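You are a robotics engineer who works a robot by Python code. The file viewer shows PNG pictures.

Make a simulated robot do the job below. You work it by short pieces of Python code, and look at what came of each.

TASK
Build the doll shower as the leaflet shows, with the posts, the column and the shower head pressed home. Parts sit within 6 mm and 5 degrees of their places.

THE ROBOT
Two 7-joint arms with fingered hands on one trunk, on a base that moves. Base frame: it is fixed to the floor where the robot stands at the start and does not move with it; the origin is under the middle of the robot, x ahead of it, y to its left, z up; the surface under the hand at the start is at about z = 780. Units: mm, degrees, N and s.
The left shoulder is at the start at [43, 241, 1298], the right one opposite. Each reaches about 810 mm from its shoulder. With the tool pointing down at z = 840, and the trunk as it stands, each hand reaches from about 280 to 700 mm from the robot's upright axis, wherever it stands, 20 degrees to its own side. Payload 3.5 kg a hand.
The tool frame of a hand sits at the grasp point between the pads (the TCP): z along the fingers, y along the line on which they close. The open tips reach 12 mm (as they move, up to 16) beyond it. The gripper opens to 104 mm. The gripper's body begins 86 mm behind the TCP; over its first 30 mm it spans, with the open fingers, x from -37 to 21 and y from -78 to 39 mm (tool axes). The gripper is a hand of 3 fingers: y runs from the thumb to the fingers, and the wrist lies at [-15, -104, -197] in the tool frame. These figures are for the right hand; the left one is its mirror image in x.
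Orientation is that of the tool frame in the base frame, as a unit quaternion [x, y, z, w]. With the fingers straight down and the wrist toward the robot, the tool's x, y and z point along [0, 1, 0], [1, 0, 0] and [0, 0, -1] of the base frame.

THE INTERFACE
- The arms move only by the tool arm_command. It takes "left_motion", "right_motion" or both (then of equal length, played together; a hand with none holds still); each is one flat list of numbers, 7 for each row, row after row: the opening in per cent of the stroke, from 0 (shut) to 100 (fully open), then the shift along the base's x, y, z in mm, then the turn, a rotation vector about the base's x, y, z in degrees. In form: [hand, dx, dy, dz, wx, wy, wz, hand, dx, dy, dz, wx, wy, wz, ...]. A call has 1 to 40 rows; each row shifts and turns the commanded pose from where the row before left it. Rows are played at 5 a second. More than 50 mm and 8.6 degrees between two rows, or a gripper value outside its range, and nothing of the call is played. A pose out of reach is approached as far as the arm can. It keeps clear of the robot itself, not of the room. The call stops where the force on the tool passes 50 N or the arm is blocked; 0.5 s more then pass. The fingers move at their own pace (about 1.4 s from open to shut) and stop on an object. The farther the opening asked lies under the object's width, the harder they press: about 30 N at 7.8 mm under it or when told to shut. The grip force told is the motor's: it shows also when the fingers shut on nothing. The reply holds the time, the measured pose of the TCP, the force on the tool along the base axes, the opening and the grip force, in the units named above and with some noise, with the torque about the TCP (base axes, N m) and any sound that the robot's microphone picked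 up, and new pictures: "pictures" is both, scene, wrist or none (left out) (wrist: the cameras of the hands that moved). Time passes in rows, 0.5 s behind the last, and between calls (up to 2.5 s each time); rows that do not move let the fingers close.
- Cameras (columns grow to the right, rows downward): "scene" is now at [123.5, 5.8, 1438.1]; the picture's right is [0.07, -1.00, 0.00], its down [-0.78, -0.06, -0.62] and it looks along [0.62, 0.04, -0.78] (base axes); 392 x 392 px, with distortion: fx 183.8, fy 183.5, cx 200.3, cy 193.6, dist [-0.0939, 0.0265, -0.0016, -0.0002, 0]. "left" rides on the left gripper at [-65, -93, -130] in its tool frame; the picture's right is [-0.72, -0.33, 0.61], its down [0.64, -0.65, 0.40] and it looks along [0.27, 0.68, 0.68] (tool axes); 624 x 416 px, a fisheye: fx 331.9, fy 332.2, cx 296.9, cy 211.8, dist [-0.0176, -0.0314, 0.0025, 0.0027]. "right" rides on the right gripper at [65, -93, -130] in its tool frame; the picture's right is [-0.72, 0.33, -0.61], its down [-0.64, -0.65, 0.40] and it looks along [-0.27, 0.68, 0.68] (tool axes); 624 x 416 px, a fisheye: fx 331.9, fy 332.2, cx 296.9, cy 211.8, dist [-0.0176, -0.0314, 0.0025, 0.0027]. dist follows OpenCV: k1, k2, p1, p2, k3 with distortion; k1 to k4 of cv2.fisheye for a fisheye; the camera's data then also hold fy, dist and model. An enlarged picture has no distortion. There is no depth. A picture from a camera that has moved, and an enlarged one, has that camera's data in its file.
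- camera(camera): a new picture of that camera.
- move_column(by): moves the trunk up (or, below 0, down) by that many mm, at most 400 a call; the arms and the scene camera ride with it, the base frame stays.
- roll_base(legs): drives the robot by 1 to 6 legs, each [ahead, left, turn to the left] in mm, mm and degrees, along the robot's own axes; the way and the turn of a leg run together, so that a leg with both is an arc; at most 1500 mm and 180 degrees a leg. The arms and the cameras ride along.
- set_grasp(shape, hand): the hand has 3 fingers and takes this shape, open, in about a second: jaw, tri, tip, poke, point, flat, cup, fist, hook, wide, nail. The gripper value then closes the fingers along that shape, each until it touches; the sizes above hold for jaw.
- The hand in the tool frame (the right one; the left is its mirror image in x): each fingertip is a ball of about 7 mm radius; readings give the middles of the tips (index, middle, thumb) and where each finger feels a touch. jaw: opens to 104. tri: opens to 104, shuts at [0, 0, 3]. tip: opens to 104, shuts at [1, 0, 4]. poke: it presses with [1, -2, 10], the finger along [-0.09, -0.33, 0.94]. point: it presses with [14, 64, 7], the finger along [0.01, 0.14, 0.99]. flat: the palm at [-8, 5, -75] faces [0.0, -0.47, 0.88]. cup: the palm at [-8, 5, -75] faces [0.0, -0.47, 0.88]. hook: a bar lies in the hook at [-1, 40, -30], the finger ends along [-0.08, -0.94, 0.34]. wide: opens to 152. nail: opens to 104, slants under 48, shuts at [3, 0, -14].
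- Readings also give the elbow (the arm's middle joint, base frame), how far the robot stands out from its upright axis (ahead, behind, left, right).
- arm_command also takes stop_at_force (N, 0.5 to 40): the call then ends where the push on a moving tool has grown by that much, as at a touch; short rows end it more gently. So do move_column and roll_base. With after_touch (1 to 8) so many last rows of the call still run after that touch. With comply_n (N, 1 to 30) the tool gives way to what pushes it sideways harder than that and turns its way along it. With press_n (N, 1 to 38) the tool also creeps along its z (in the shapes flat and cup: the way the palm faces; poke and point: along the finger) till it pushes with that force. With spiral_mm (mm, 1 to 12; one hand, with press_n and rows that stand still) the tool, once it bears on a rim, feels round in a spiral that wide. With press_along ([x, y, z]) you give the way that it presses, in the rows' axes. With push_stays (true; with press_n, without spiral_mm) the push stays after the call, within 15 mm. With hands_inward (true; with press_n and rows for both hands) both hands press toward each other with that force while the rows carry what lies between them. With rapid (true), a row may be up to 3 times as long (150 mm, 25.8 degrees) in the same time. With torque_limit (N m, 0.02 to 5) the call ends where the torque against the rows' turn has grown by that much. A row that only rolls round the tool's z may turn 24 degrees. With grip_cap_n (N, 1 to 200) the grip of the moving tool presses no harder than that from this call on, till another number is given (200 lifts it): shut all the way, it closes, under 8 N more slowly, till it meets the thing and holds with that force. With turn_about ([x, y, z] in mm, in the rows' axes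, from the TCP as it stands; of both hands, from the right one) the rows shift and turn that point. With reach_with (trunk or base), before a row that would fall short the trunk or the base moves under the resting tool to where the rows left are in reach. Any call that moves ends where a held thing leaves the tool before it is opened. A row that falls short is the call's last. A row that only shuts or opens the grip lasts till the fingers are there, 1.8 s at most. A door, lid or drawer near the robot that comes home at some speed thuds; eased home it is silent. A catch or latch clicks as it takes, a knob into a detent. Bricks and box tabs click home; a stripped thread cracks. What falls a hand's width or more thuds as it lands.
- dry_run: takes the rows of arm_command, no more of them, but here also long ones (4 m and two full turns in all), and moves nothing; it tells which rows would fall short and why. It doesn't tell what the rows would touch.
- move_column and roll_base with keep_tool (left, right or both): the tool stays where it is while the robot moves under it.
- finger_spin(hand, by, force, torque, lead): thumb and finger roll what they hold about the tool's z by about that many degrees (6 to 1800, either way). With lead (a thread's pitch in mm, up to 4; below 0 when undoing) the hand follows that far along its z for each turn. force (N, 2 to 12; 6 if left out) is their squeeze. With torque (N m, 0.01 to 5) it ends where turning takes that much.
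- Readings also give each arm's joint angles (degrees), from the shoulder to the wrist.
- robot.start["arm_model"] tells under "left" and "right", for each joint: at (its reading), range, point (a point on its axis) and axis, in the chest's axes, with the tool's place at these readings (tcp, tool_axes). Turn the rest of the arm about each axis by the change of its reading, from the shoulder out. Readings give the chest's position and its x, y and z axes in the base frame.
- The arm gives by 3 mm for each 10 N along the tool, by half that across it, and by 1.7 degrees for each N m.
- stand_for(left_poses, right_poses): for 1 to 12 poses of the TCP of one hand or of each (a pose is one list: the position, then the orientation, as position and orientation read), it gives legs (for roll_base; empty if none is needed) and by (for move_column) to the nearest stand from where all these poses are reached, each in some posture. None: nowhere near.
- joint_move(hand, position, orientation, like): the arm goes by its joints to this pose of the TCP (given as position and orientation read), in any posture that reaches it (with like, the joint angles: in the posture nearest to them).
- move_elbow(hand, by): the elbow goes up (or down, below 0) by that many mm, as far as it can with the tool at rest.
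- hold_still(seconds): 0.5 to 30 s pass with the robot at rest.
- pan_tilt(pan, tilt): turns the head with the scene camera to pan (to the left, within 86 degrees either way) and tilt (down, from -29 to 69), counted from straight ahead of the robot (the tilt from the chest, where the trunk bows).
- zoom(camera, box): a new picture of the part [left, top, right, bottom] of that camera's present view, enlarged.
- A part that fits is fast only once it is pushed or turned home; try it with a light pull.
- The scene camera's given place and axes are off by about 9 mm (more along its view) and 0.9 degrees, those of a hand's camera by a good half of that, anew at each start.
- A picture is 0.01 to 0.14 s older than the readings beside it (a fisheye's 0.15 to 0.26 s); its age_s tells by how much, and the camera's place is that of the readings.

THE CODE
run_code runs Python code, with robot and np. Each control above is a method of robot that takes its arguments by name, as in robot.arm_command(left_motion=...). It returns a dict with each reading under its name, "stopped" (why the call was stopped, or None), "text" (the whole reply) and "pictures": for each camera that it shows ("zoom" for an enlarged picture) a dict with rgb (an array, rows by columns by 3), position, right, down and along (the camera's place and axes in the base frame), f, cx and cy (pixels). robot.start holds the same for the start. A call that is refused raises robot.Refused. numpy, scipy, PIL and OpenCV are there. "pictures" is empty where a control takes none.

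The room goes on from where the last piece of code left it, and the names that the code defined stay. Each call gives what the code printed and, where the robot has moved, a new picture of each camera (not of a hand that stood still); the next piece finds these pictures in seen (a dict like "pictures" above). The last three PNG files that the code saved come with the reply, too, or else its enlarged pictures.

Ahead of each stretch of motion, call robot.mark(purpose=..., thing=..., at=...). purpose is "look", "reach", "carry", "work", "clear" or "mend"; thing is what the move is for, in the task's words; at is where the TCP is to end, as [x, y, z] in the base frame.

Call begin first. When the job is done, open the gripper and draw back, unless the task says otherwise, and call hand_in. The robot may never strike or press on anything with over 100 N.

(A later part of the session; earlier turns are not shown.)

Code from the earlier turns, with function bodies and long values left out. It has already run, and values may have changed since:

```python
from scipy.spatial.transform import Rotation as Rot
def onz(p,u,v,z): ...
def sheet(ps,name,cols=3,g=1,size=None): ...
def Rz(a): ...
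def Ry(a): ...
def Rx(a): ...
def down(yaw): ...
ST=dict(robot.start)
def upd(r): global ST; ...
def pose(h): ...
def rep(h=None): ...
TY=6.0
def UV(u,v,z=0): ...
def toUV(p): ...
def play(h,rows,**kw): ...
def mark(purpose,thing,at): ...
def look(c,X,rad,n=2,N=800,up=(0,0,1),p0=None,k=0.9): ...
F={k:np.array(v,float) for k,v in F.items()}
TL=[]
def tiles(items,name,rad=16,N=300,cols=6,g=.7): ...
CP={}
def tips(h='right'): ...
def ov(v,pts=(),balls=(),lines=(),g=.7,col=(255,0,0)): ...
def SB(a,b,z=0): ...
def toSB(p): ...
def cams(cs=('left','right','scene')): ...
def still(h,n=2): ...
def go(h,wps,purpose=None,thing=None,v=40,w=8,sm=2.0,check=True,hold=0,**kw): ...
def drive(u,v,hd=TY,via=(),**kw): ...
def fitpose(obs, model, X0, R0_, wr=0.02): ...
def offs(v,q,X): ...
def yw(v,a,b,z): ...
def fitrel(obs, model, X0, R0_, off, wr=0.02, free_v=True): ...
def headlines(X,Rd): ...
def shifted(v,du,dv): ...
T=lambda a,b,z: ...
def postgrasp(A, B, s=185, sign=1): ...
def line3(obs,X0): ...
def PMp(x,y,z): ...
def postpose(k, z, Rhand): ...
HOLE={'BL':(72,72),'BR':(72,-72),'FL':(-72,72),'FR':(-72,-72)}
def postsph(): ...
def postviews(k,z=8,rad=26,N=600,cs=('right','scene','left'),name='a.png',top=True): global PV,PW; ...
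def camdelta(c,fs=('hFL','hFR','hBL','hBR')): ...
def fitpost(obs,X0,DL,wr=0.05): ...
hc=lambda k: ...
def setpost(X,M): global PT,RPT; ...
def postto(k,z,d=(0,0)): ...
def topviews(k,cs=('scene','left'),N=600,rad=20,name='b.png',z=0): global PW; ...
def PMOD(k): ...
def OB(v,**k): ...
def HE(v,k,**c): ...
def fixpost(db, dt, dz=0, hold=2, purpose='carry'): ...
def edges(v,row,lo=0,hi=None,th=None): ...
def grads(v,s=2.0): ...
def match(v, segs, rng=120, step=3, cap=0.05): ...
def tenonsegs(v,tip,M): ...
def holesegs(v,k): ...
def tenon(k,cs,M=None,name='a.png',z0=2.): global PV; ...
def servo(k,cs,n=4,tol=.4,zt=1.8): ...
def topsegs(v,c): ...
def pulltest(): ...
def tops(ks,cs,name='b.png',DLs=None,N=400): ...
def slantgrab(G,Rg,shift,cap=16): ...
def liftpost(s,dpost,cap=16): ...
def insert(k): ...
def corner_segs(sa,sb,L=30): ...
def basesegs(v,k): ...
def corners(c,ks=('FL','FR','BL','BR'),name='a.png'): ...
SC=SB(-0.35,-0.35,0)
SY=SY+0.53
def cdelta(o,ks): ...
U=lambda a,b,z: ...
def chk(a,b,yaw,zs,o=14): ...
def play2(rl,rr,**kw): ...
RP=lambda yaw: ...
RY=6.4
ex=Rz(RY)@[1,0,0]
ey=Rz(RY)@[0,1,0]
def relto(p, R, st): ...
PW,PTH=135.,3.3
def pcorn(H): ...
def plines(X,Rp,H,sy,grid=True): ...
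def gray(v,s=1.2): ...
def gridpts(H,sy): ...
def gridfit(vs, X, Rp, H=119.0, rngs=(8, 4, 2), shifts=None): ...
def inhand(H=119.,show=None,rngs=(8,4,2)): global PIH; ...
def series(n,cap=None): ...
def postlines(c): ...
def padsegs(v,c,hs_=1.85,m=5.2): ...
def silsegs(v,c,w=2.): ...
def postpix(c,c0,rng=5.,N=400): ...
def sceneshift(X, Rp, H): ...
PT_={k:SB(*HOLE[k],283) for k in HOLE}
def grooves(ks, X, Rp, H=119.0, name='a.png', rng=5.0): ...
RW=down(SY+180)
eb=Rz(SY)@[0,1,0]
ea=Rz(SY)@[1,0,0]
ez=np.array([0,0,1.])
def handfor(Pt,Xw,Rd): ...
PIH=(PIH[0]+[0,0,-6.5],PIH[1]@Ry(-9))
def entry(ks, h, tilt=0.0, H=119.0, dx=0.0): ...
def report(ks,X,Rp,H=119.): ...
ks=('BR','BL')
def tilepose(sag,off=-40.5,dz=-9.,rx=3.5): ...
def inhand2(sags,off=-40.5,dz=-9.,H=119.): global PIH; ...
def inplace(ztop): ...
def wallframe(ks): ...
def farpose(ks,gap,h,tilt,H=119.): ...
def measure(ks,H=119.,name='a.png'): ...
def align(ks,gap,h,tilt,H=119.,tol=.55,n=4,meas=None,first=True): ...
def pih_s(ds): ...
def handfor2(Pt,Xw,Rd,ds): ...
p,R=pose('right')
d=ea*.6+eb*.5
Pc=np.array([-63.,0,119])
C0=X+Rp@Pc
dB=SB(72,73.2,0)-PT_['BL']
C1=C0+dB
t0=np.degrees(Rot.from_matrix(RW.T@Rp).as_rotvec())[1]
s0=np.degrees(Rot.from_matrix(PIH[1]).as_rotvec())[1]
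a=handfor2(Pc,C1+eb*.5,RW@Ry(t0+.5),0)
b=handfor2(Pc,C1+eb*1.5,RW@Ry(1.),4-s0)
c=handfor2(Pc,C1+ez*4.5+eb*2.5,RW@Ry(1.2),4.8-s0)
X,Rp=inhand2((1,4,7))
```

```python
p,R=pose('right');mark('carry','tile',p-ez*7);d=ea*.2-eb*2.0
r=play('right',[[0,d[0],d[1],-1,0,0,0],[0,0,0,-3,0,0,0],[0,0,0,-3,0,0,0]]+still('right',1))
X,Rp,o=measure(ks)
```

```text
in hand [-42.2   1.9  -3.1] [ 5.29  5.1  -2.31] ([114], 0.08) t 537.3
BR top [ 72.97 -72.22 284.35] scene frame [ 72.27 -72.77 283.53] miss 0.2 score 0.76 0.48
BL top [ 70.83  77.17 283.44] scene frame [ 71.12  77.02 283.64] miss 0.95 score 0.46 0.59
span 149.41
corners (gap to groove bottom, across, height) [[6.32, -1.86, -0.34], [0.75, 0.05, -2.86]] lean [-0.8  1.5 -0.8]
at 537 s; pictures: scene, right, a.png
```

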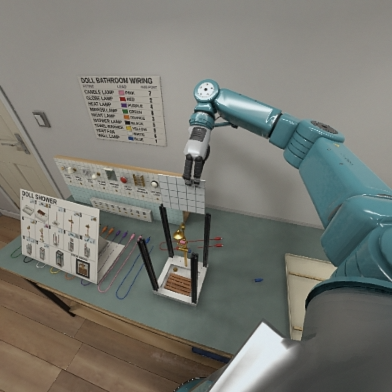

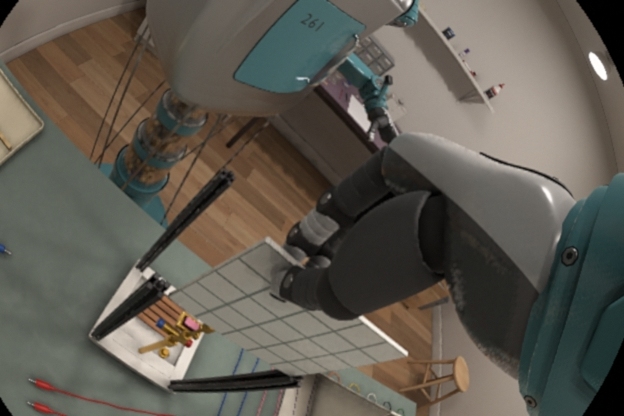

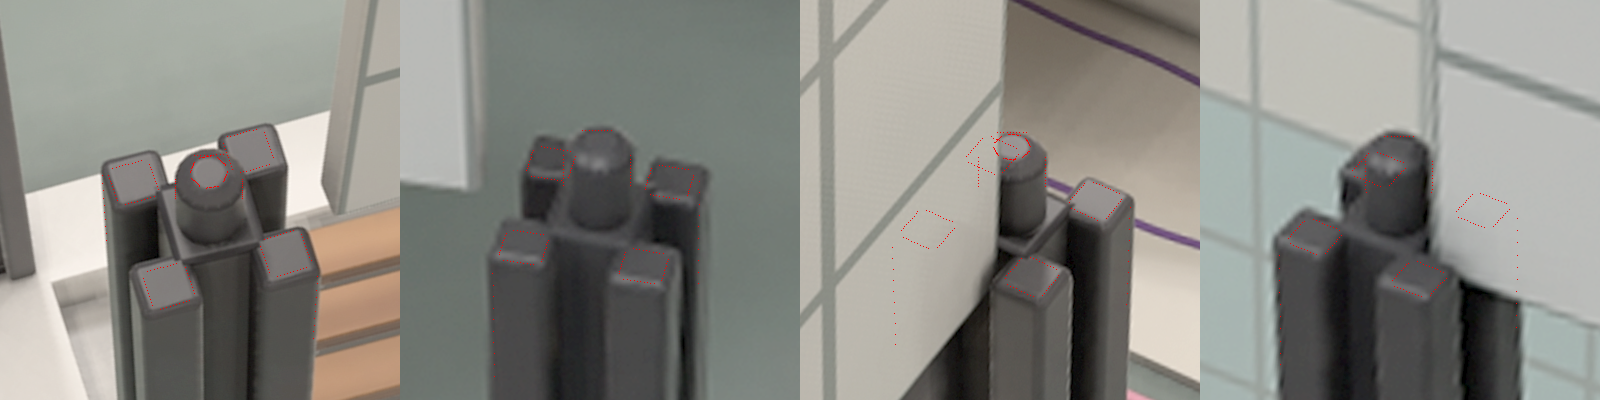

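```python
def edgepose(ks,gap,D,tilt,H=119.):
    A,B,x,Rd=wallframe(ks);return handfor(np.array([-PW/2,0,H-D]),B+x*(3.7+gap),Rd@Ry(tilt))
a=edgepose(ks,.5,14,1.8);b=edgepose(ks,.5,44,2.3)
r=go('right',[(*a,0,5),(*b,0,5)],'carry','tile',v=5,w=1,sm=.6,hold=1,stop_at_force=2.5)
X,Rp,o=measure(ks)
sheet([look(c,SB(72,-68,262),32,N=700,p0=CP[c]) for c in ('right','scene')],'b.png',2,g=.7)
```

```text
in hand [-42.4   0.3  -4.3] [ 5.51  4.97 -1.99] ([114], 0.07) t 539.5
BR top [ 73.15 -72.35 285.11] scene frame [ 71.91 -73.28 283.79] miss 0.2 score 0.74 0.51
BL top [ 70.96  76.87 284.55] scene frame [ 70.18  75.96 283.38] miss 1.23 score 0.46 0.56
span 149.24
corners (gap to groove bottom, across, height) [[5.96, 0.15, -39.16], [0.95, 0.33, -42.95]] lean [ 0.4  1.8 -0.1]
at 540 s; pictures: scene, right, a.png, b.png
```

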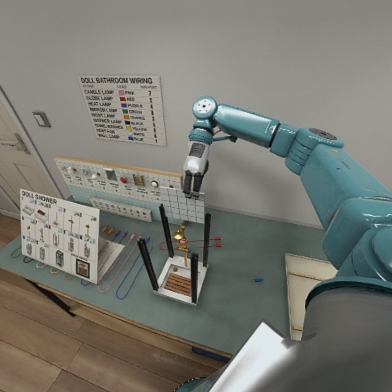

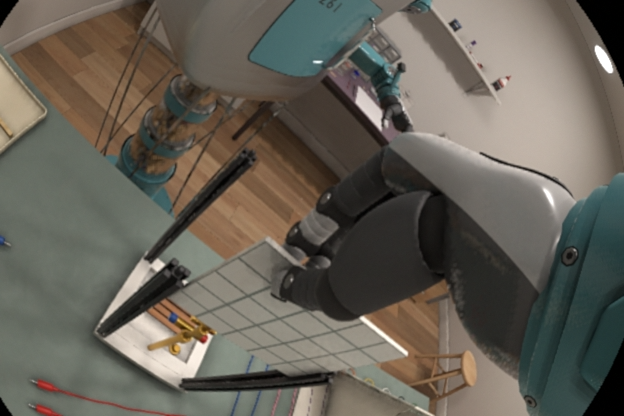

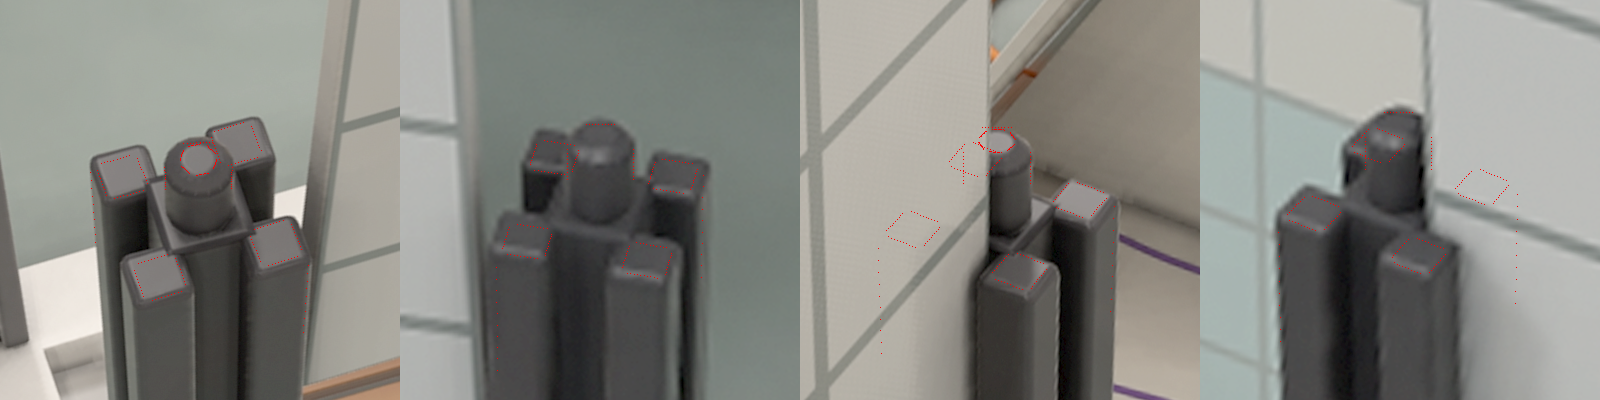

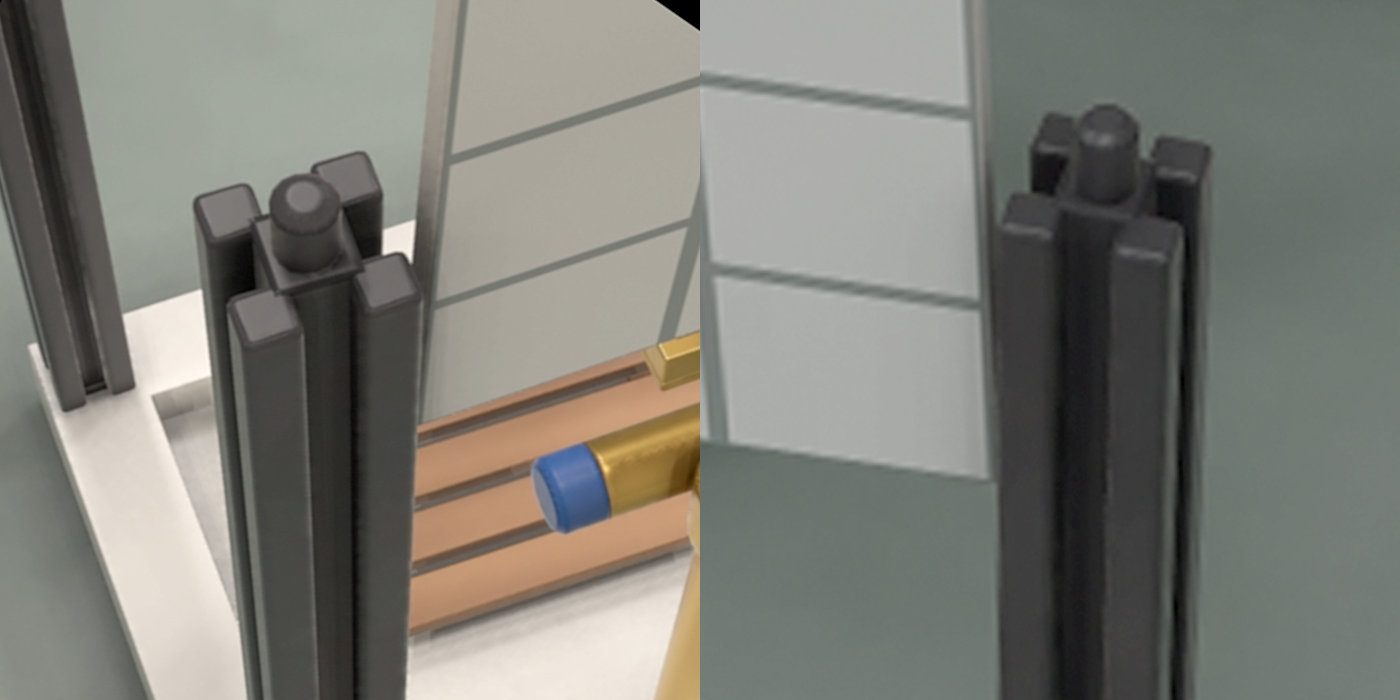

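```python
dl=np.array([1.0,.9,0])@Rz(SY).T
def nearpose(z,tilt,b=-67.6,H=119.,a=72.): return handfor(np.array([PW/2,0,H]),SB(a,b,z)+dl,RW@Ry(tilt))
a=edgepose(ks,1.5,60,2.5);b=edgepose(ks,1.1,105,2.2);c=nearpose(105,2.0)
for q in (a,b,c): print(toSB(q[0]),np.round(np.degrees(Rot.from_matrix(RW.T@q[1]).as_rotvec()),1))
r=go('right',[(*a,0,5),(*b,0,9),(*c,0,10)],'carry','tile',v=9,w=1,sm=1,hold=1,stop_at_force=3)
X,Rp,o=measure(ks,name=None);rep('right');cams(('left',))
sheet([look('right',SB(72,-60,262),70,N=640,p0=CP['right']),look('scene',SB(60,-20,220),130,N=640,p0=CP['scene']),look('left',SB(60,-20,220),130,N=640,p0=CP['left'])],'b.png',3,g=.7)
```

```text
[ 70.87 -35.35 340.36] [-5.5 -2.4  1.3]
[ 70.89 -36.97 294.84] [-5.5 -2.7  1.3]
[ 71.26 -37.18 215.13] [-5.5 -3.   2.1]
in hand [-41.9   1.5  -4.6] [ 5.47  5.81 -2.8 ] ([114], 0.07) t 545.6
BR top [ 76.01 -72.95 282.83] scene frame [ 74.08 -73.68 281.43] miss 1.88 score 0.43 0.53
BL top [ 74.21  77.99 281.75] scene frame [ 73.06  77.36 280.74] miss 2.25 score 0.02 0.77
span 150.96
corners (gap to groove bottom, across, height) [[1.69, 2.64, -177.1], [7.02, 2.64, -182.67]] lean [-0.2  2.8  0. ]
right [ 629.2  400.3 1017.9] z [-0.1   0.04 -0.99] y [-0.99 -0.06  0.1 ] w 0.0 gf 11.9 F [0.4, 0.3, -1.4] M [0.0, 0.01, 0.03] q [72.4, 57.4, -80.3, 72.3, 123.5, -89.6, -109.6] el [672.5, 149.4, 1263.8]
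base [145.9, 166.7, 64.2] chest [154.8, 182.5, 1324.4] stopped None
right_fingertips: [[4.6, 5.4, 3.9], [-10.7, 6.6, 4.6], [-0.4, -8.2, 3.0]]
right_touch: [[5.1, 1.8, 3.2], [-10.7, 1.4, 2.7], [0.0, -3.0, 3.0]]
right joints allow a turn about the tool's z of: [80.0, -90.0]
at 546 s; pictures: scene, right, b.png
```

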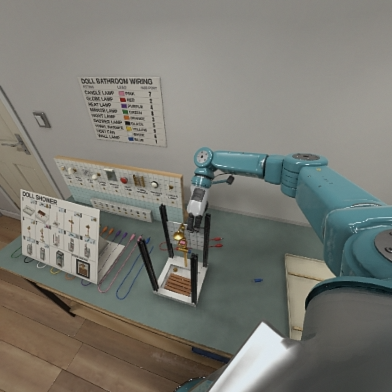

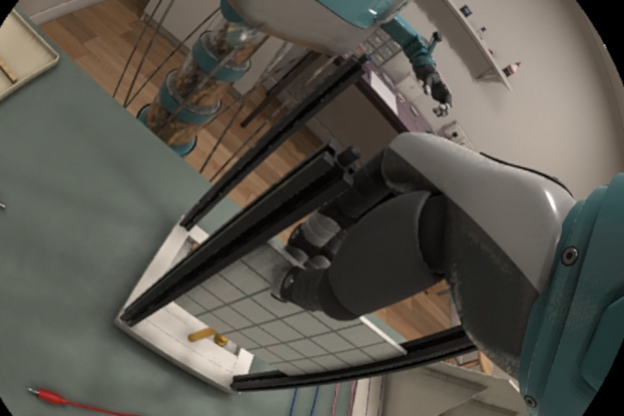

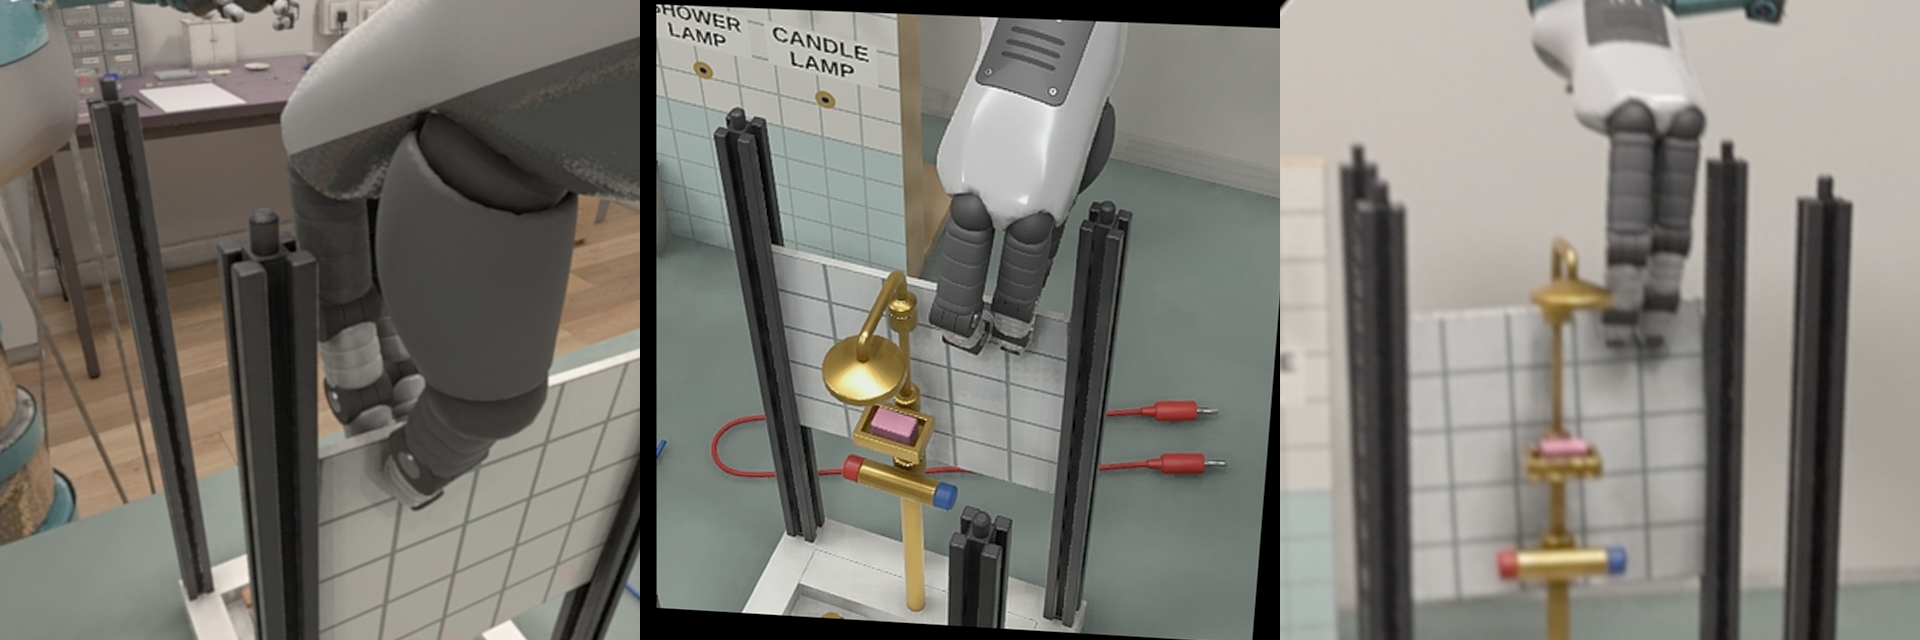

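```python
vS=look('scene',SB(50,-20,240),85,N=900,p0=CP['scene']);vL=look('left',SB(50,-20,240),85,N=900,p0=CP['left'])
L=[np.array([SB(a,-15,172),SB(a,-15,300)]) for a in (25,40,56)]+[np.array([SB(57,0,235),SB(57,0,330)])]
sheet([ov(v,lines=L,g=.7) for v in (vS,vL)],'b.png',2)
```

```text
at 546 s; pictures: b.png
```

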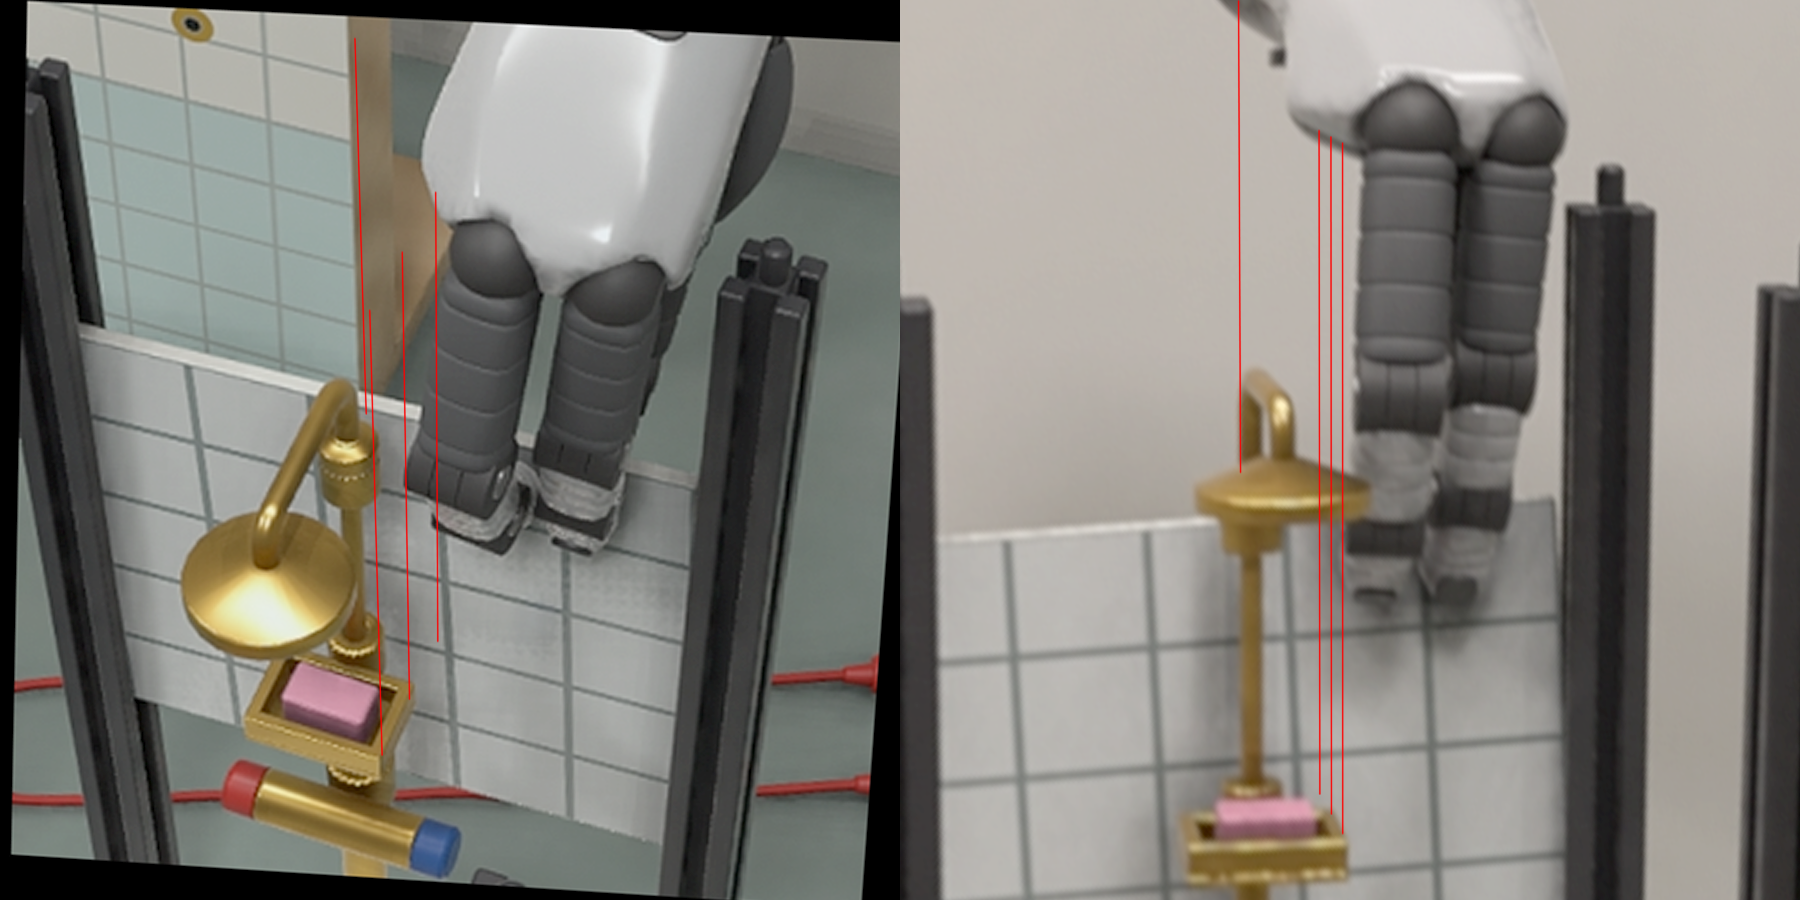

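```python
p,R=pose('right');nc=X+Rp@[PW/2,0,119];print(toSB(nc))
Q=Rot.from_rotvec(np.radians(.7)*ea).as_matrix();p1=nc+Q@(p-nc)-ez*87+eb*.3;print(toSB(p1))
r=go('right',[(p1,Q@R,0)],'carry','tile',v=6,w=1,sm=1,hold=1,stop_at_force=2.5);rep('right')
cams(('right','scene','left'));X,Rp=inhand();print([toSB(X+Rp@[sx*PW/2,0,119]) for sx in (1,-1)])
sheet([look('right',SB(72,-60,200),90,N=640,p0=CP['right']),look('scene',SB(60,0,160),160,N=640,p0=CP['scene']),look('left',SB(60,0,160),160,N=640,p0=CP['left'])],'b.png',3,g=.7)
```

```text
[ 73.3  -67.59 105.74]
[ 72.11 -36.96 127.83]
right [629.2 396.7 932.6] z [-0.1   0.05 -0.99] y [-0.99 -0.06  0.09] w 0.0 gf 11.4 F [0.4, -0.1, -0.3] M [0.0, 0.01, 0.02] q [64.8, 51.8, -83.1, 62.4, 122.7, -83.3, -119.9] el [661.2, 166.7, 1226.7]
base [145.9, 166.7, 64.2] chest [155.2, 183.7, 1323.0] stopped None
right_fingertips: [[4.6, 5.4, 3.9], [-10.7, 6.6, 4.6], [-0.4, -8.2, 3.0]]
right_touch: [[5.6, 0.5, 2.5], [-11.1, 2.5, 3.0], [-0.6, -3.3, 3.2]]
right joints allow a turn about the tool's z of: [70.0, -80.0]
in hand [-43.3   1.6  -1.7] [ 5.06  5.32 -2.39] ([115], 0.07) t 549.9
[array([ 71.86, -67.55,  16.77]), array([71.14, 67.38, 12.54])]
at 550 s; pictures: scene, right, b.png
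```

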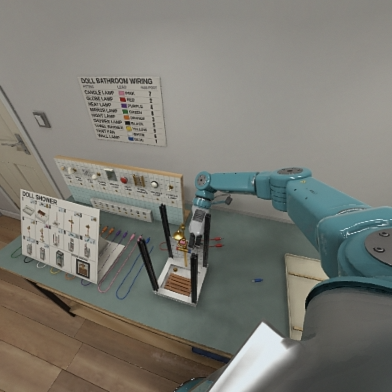

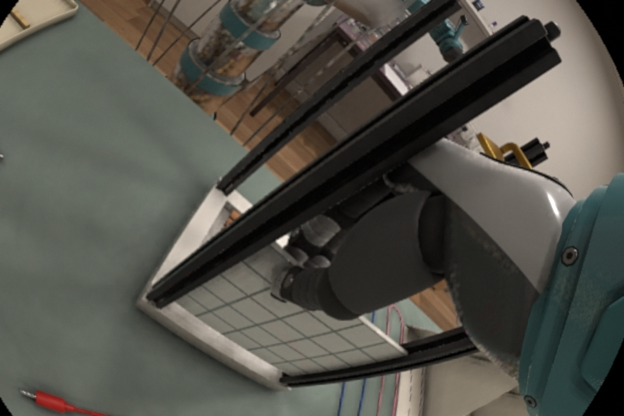

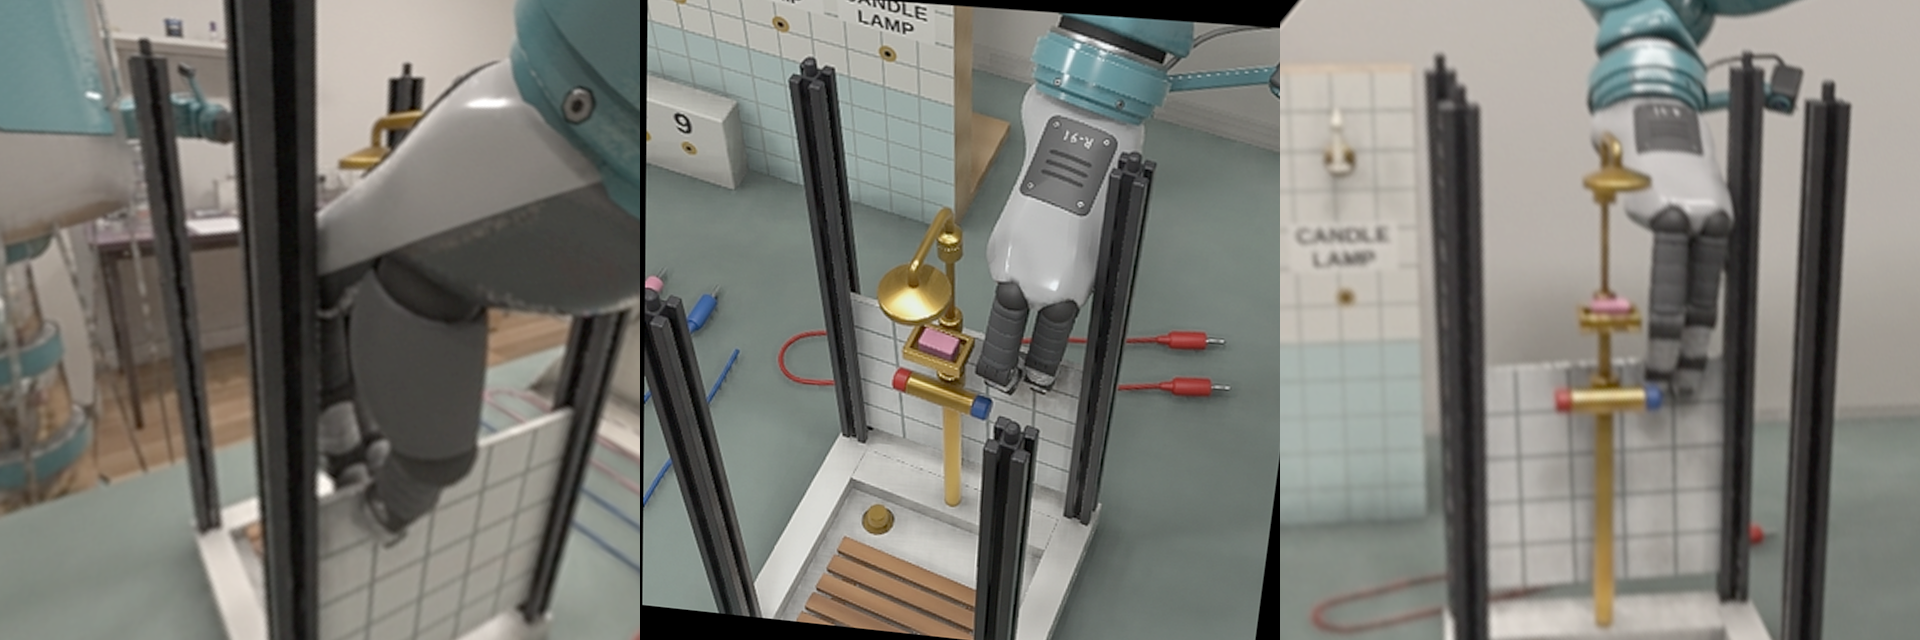

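```python
p,R=pose('right');mark('clear','tile',p+ez*185)
r=play('right',[[9,0,0,0,0,0,0]]*2);print([l for l in r['text'].split('\n') if 'sound' in l or 'heard' in l])
r=go('right',[(p+ez*20,R,9,8),(p+ez*150,R,9,22),(p+ez*190+eb*12,R,9,22)],'clear','tile',v=22,sm=1.5,hold=2);rep('right')
cams(('right','scene','left'))
sheet([look('right',SB(72,0,120),150,N=640,p0=CP['right']),look('scene',SB(40,0,150),180,N=640,p0=CP['scene']),look('left',SB(40,0,150),180,N=640,p0=CP['left'])],'b.png',3,g=.7)
```

```text
[]
right [ 628.9  409.9 1121.9] z [-0.1   0.05 -0.99] y [-0.99 -0.06  0.09] w 10.0 gf 0.0 F [0.3, 0.7, 0.1] M [0.0, 0.01, 0.02] q [84.0, 58.8, -78.4, 76.2, 126.9, -97.7, -99.6] el [675.6, 148.9, 1297.4]
base [145.9, 166.7, 64.2] chest [155.2, 183.8, 1323.1] stopped None
left_mean force: [-0.23, 0.04, -0.03]
right_mean force: [0.04, -0.06, -0.01]
right_fingertips: [[5.7, 11.7, 4.7], [-10.7, 12.0, 4.0], [0.0, -13.6, 3.6]]
right joints allow a turn about the tool's z of: [240.0, -90.0]
at 554 s; pictures: scene, right, b.png
```

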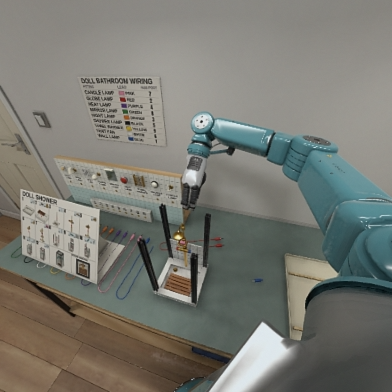

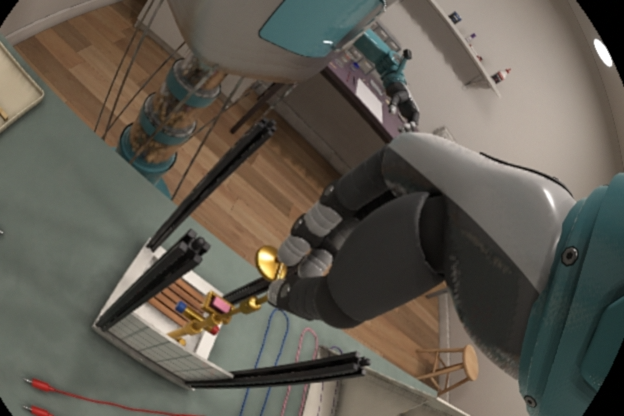

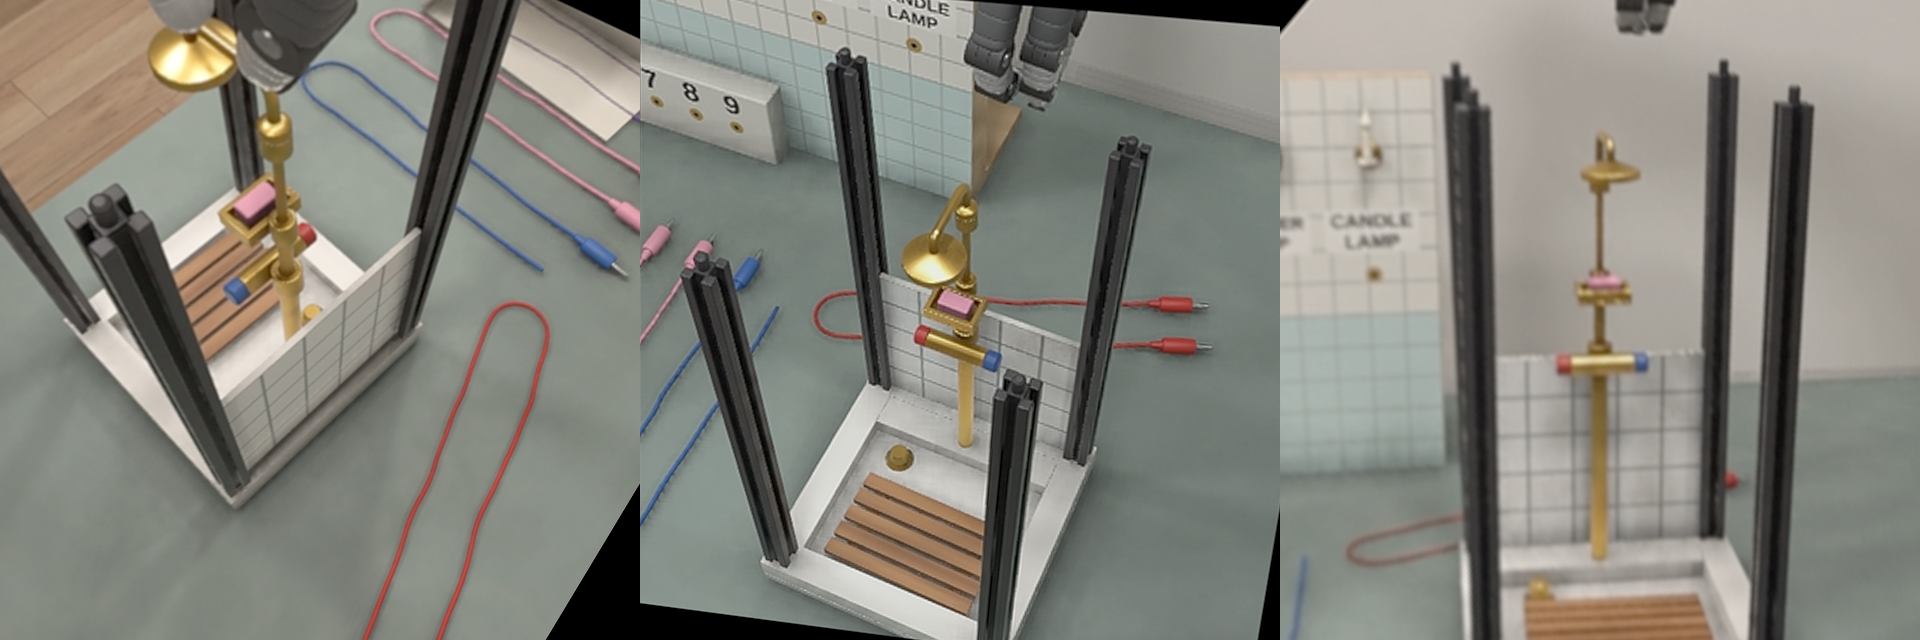

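```python
ZT=283.8
def postsxy(ks=('BR','BL','FR','FL'),cs=('scene',),rng=9,name='a.png',guess=None):
    ims=[];out={}
    for k in ks:
        for c in cs:
            g=(guess or {}).get(k,SB(*HOLE[k],ZT))
            v,q,s,im=postpix(c,g,rng,N=400);P=onz(v,*q,SC[2]+ZT);out[k,c]=P;print(k,c,np.round(toSB(P)[:2]-HOLE[k],2),round(float(s),2));ims.append(im)
    sheet(ims,name,4);return out
PX=postsxy(guess={'BL':SB(72,77,ZT),'FR':SB(-72,-77,ZT)},rng=7);postsxy(('BR','BL'),('right',),name='b.png',guess={'BL':SB(72,77,ZT)},rng=6);
```

```text
BR scene [ 0.27 -0.94] 0.54
BL scene [0.5  5.06] 0.76
FR scene [ 0.3 -4. ] 0.7
FL scene [-0.85 -2.82] 0.6
BR right [-0.56  1.1 ] 0.71
BL right [-0.57  8.11] 0.56
at 554 s; pictures: a.png, b.png
```

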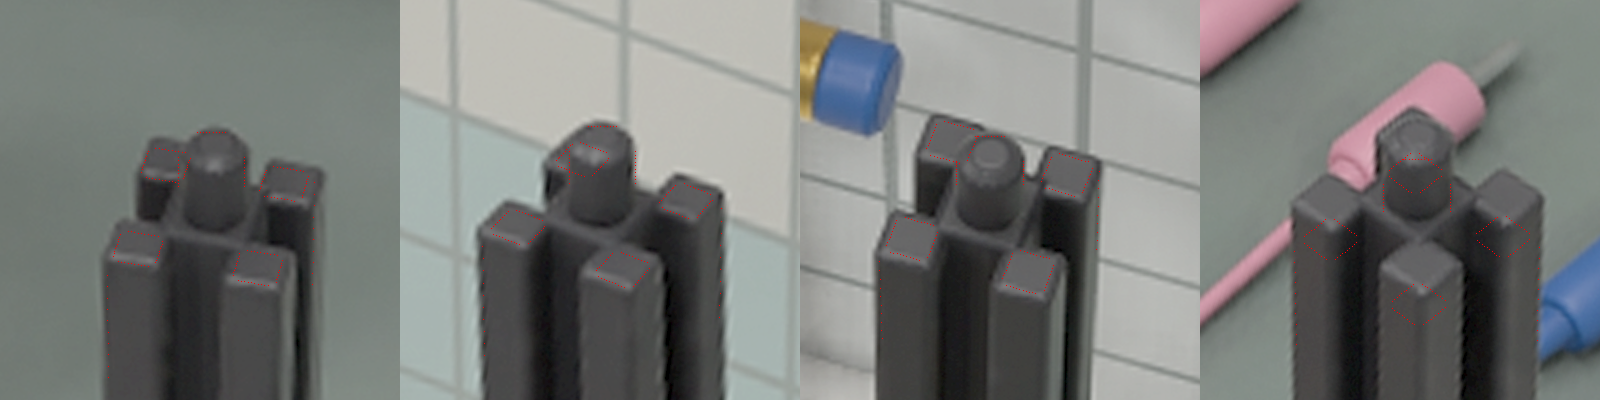

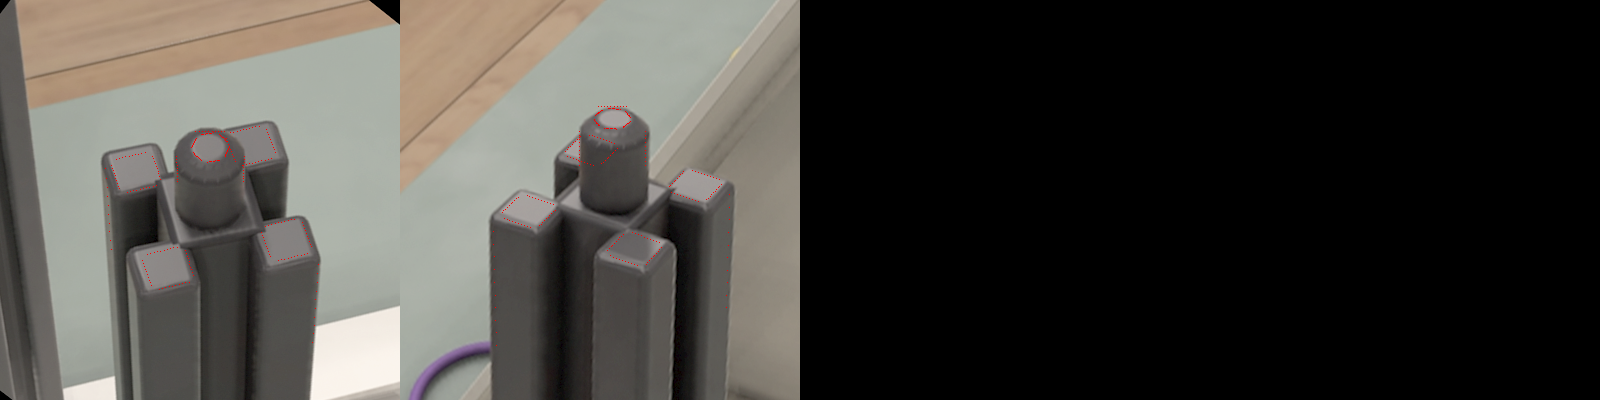

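```python
def tipat(X,R,o):
    # TCP so that the index tip lies at X with opening o per cent
    return X-R@np.array([6,o*1.04/2+6.7,4.2])
Rn=down(SY+90);o_=32
p,R=pose('right')
w1=tipat(SB(72.3,94,297),Rn,o_);w2=tipat(SB(72.3,94,280),Rn,o_);w3=tipat(SB(72,86.8,280),Rn,o_)
r=go('right',[(w1+ez*6-eb*12,Rn,o_,25),(w1,Rn,o_,10),(w2,Rn,o_,8),(w2,Rn,o_,8),(w3,Rn,o_,2.5)],'mend','post',v=25,w=8,sm=1,hold=2);rep('right')
cams(('right','scene'));print(toSB(tips()[0]))
PX=postsxy(('BL',),('scene','right'),rng=5,guess={'BL':SB(72,73,ZT)})
```

```text
right [ 625.9  501.2 1086.9] z [-0.  0. -1.] y [-0.1  1.   0. ] w 33.0 gf 0.1 F [-0.6, 1.2, 0.1] M [0.02, 0.01, -0.01] q [86.5, 64.9, -89.0, 102.9, 81.0, -49.0, 8.7] el [681.0, 116.3, 1306.5]
base [145.9, 166.7, 64.2] chest [155.5, 183.2, 1324.8] stopped None
left_mean force: [-0.07, 0.37, 0.17]
right_mean force: [-0.61, 0.11, -0.09]
right_fingertips: [[6.3, 23.1, 4.8], [-11.4, 23.7, 3.9], [-0.1, -25.7, 2.7]]
right joints allow a turn about the tool's z of: [190.0, -150.0]
[ 72.13  87.9  278.7 ]
BL scene [ 0.2  -0.08] 0.63
BL right [0.93 4.51] 0.28
at 558 s; pictures: scene, right, a.png
```

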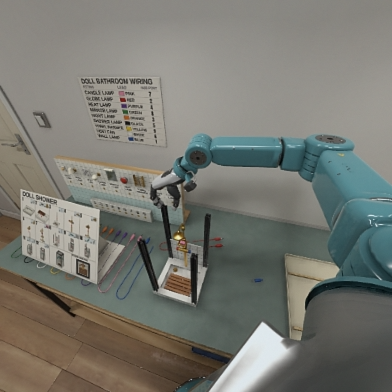

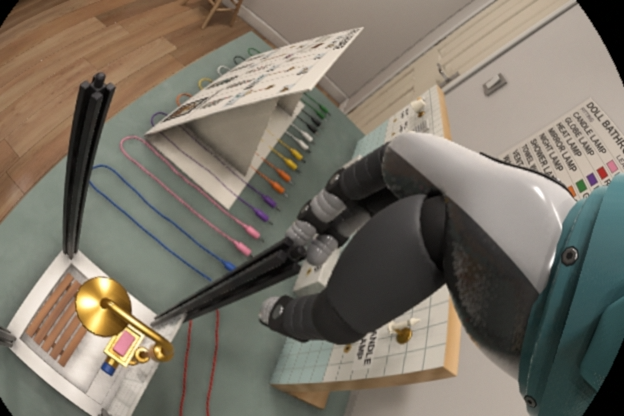

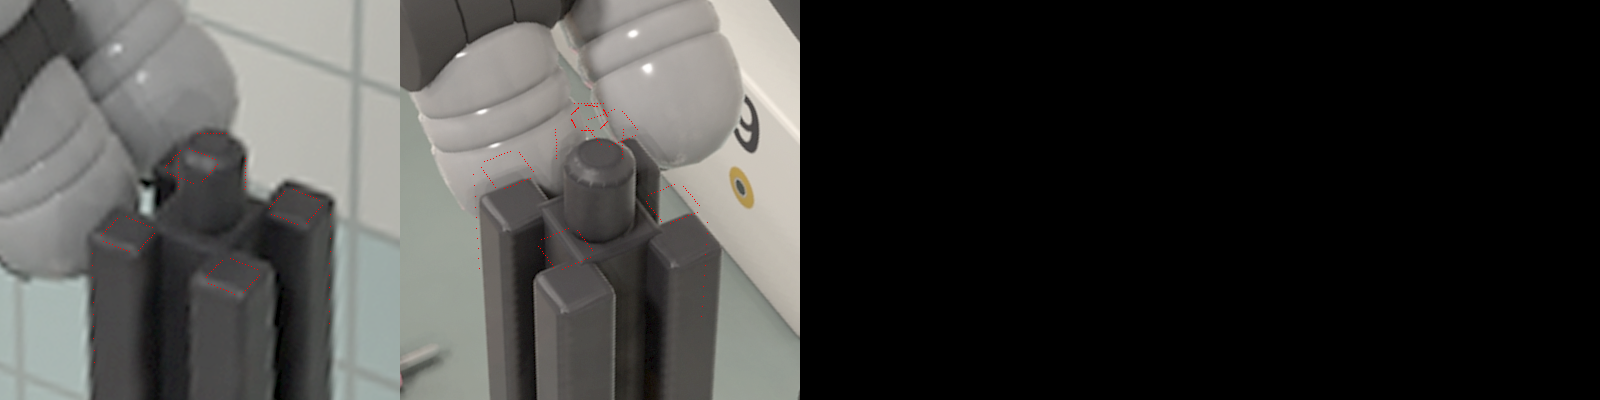

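```python
RP=lambda yaw:down(yaw)@Rx(-5)
p,R=pose('right');go('right',[(p+eb*3,R,32,4),(p+eb*3+ez*22,R,32,14),(p+ez*42-eb*10,R,20,14)],'clear','post',sm=1)
B1=UV(498,-526.3,821);tg=B1+ey*39.5+ez*16;mark('reach','border',tg)
drive(158,55,TY+10)
cams(('scene',))
F['b1L'],F['b1R'],F['b2L'],F['b2R']=[UV(u,-526.3,821)+ey*s*67.5 for u in (498,532) for s in (1,-1)]
tiles([(k,'scene') for k in ('b1L','b1R','b2L','b2R','t1L','t1R')],'a.png',rad=12,N=300,cols=6,g=1)
```

```text
drive -> [159.32  53.04] 16.0 None
at 563 s; pictures: scene, right, left, a.png
```

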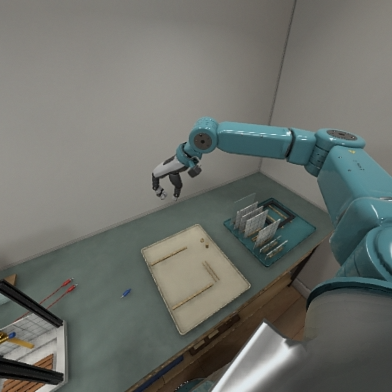

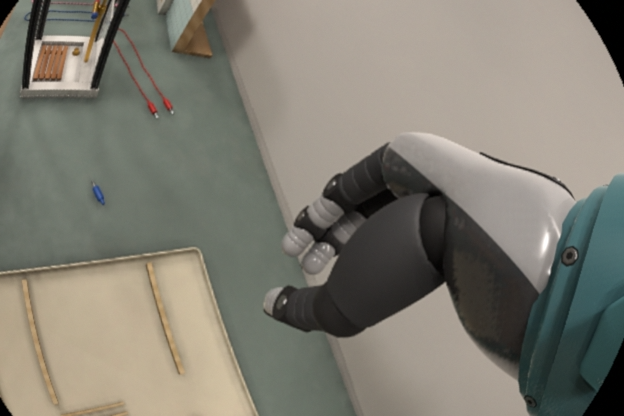

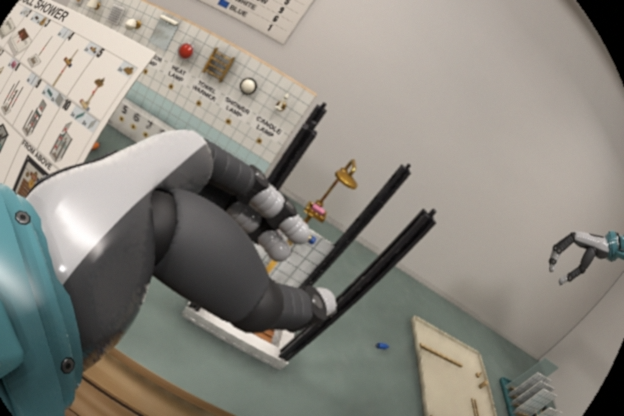

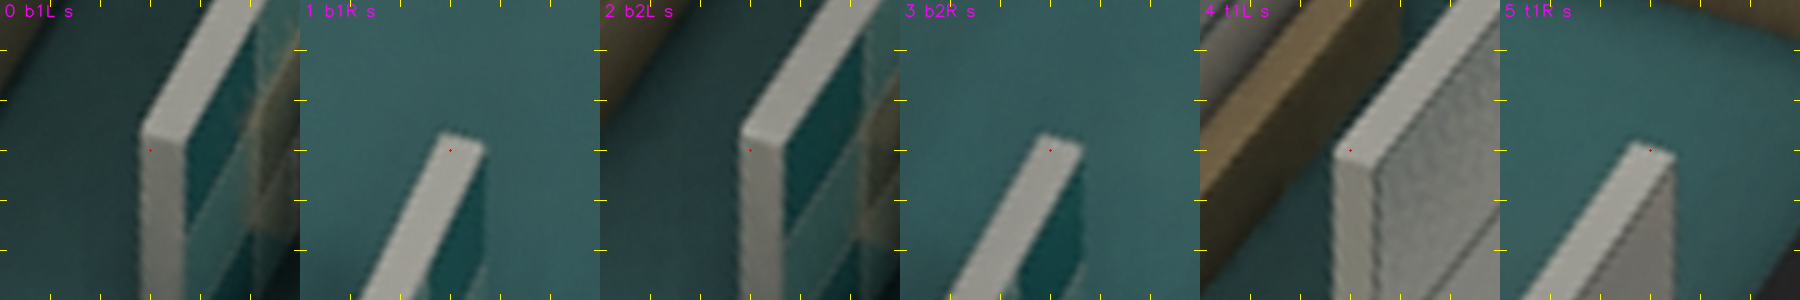

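```python
SV=[(TL[i][1],*q) for i,q in enumerate(((163,137),(162,140),(163,137),(161,140)))]
for s in SV: print(toUV(onz(*s,822.5)))
B1=(onz(*SV[0],822.5)+onz(*SV[1],822.5))/2;tg=B1+ey*39.5+ex*.6+ez*18
p,R=pose('right');Rg=RP(RY)
r=go('right',[(tg+ey*60+ex*10+ez*110,Rg,12,45),(tg+ez*22,Rg,12,30),(tg,Rg,12,12)],'reach','border',v=45,w=8,sm=2,hold=2);rep('right')
cams(('right','scene'))
E=[np.array([onz(*SV[i],822.5),onz(*SV[i+1],822.5)]) for i in (0,2)]
v=look('right',tg-[0,0,15],55,N=900,p0=CP['right']);v2=look('scene',tg-[0,0,10],55,N=900,p0=CP['scene'])
sheet([ov(x,balls=[(t,7) for t in tips()],lines=E,g=.9) for x in (v,v2)],'a.png',2)
```

```text
[ 496.59 -459.34  822.5 ]
[ 497.4  -593.76  822.5 ]
[ 530.61 -459.37  822.5 ]
[ 531.46 -593.76  822.5 ]
right [ 544.2 -431.9  840.8] z [ 0.08  0.01 -1.  ] y [0.99 0.11 0.08] w 12.3 gf 0.1 F [0.1, 0.6, 0.8] M [0.02, -0.02, -0.04] q [141.0, 141.4, -146.8, 87.0, 77.8, -32.7, -35.7] el [183.2, -381.8, 1140.1]
base [152.8, 69.3, 16.0] chest [169.5, 77.0, 1324.2] stopped None
left_mean force: [-0.05, -0.03, 0.5]
right_mean force: [0.12, 0.0, -0.52]
right_fingertips: [[6.0, 12.7, 3.8], [-11.3, 13.2, 3.9], [-0.1, -15.5, 2.5]]
right joints allow a turn about the tool's z of: [20.0, -60.0]
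at 568 s; pictures: scene, right, a.png
```

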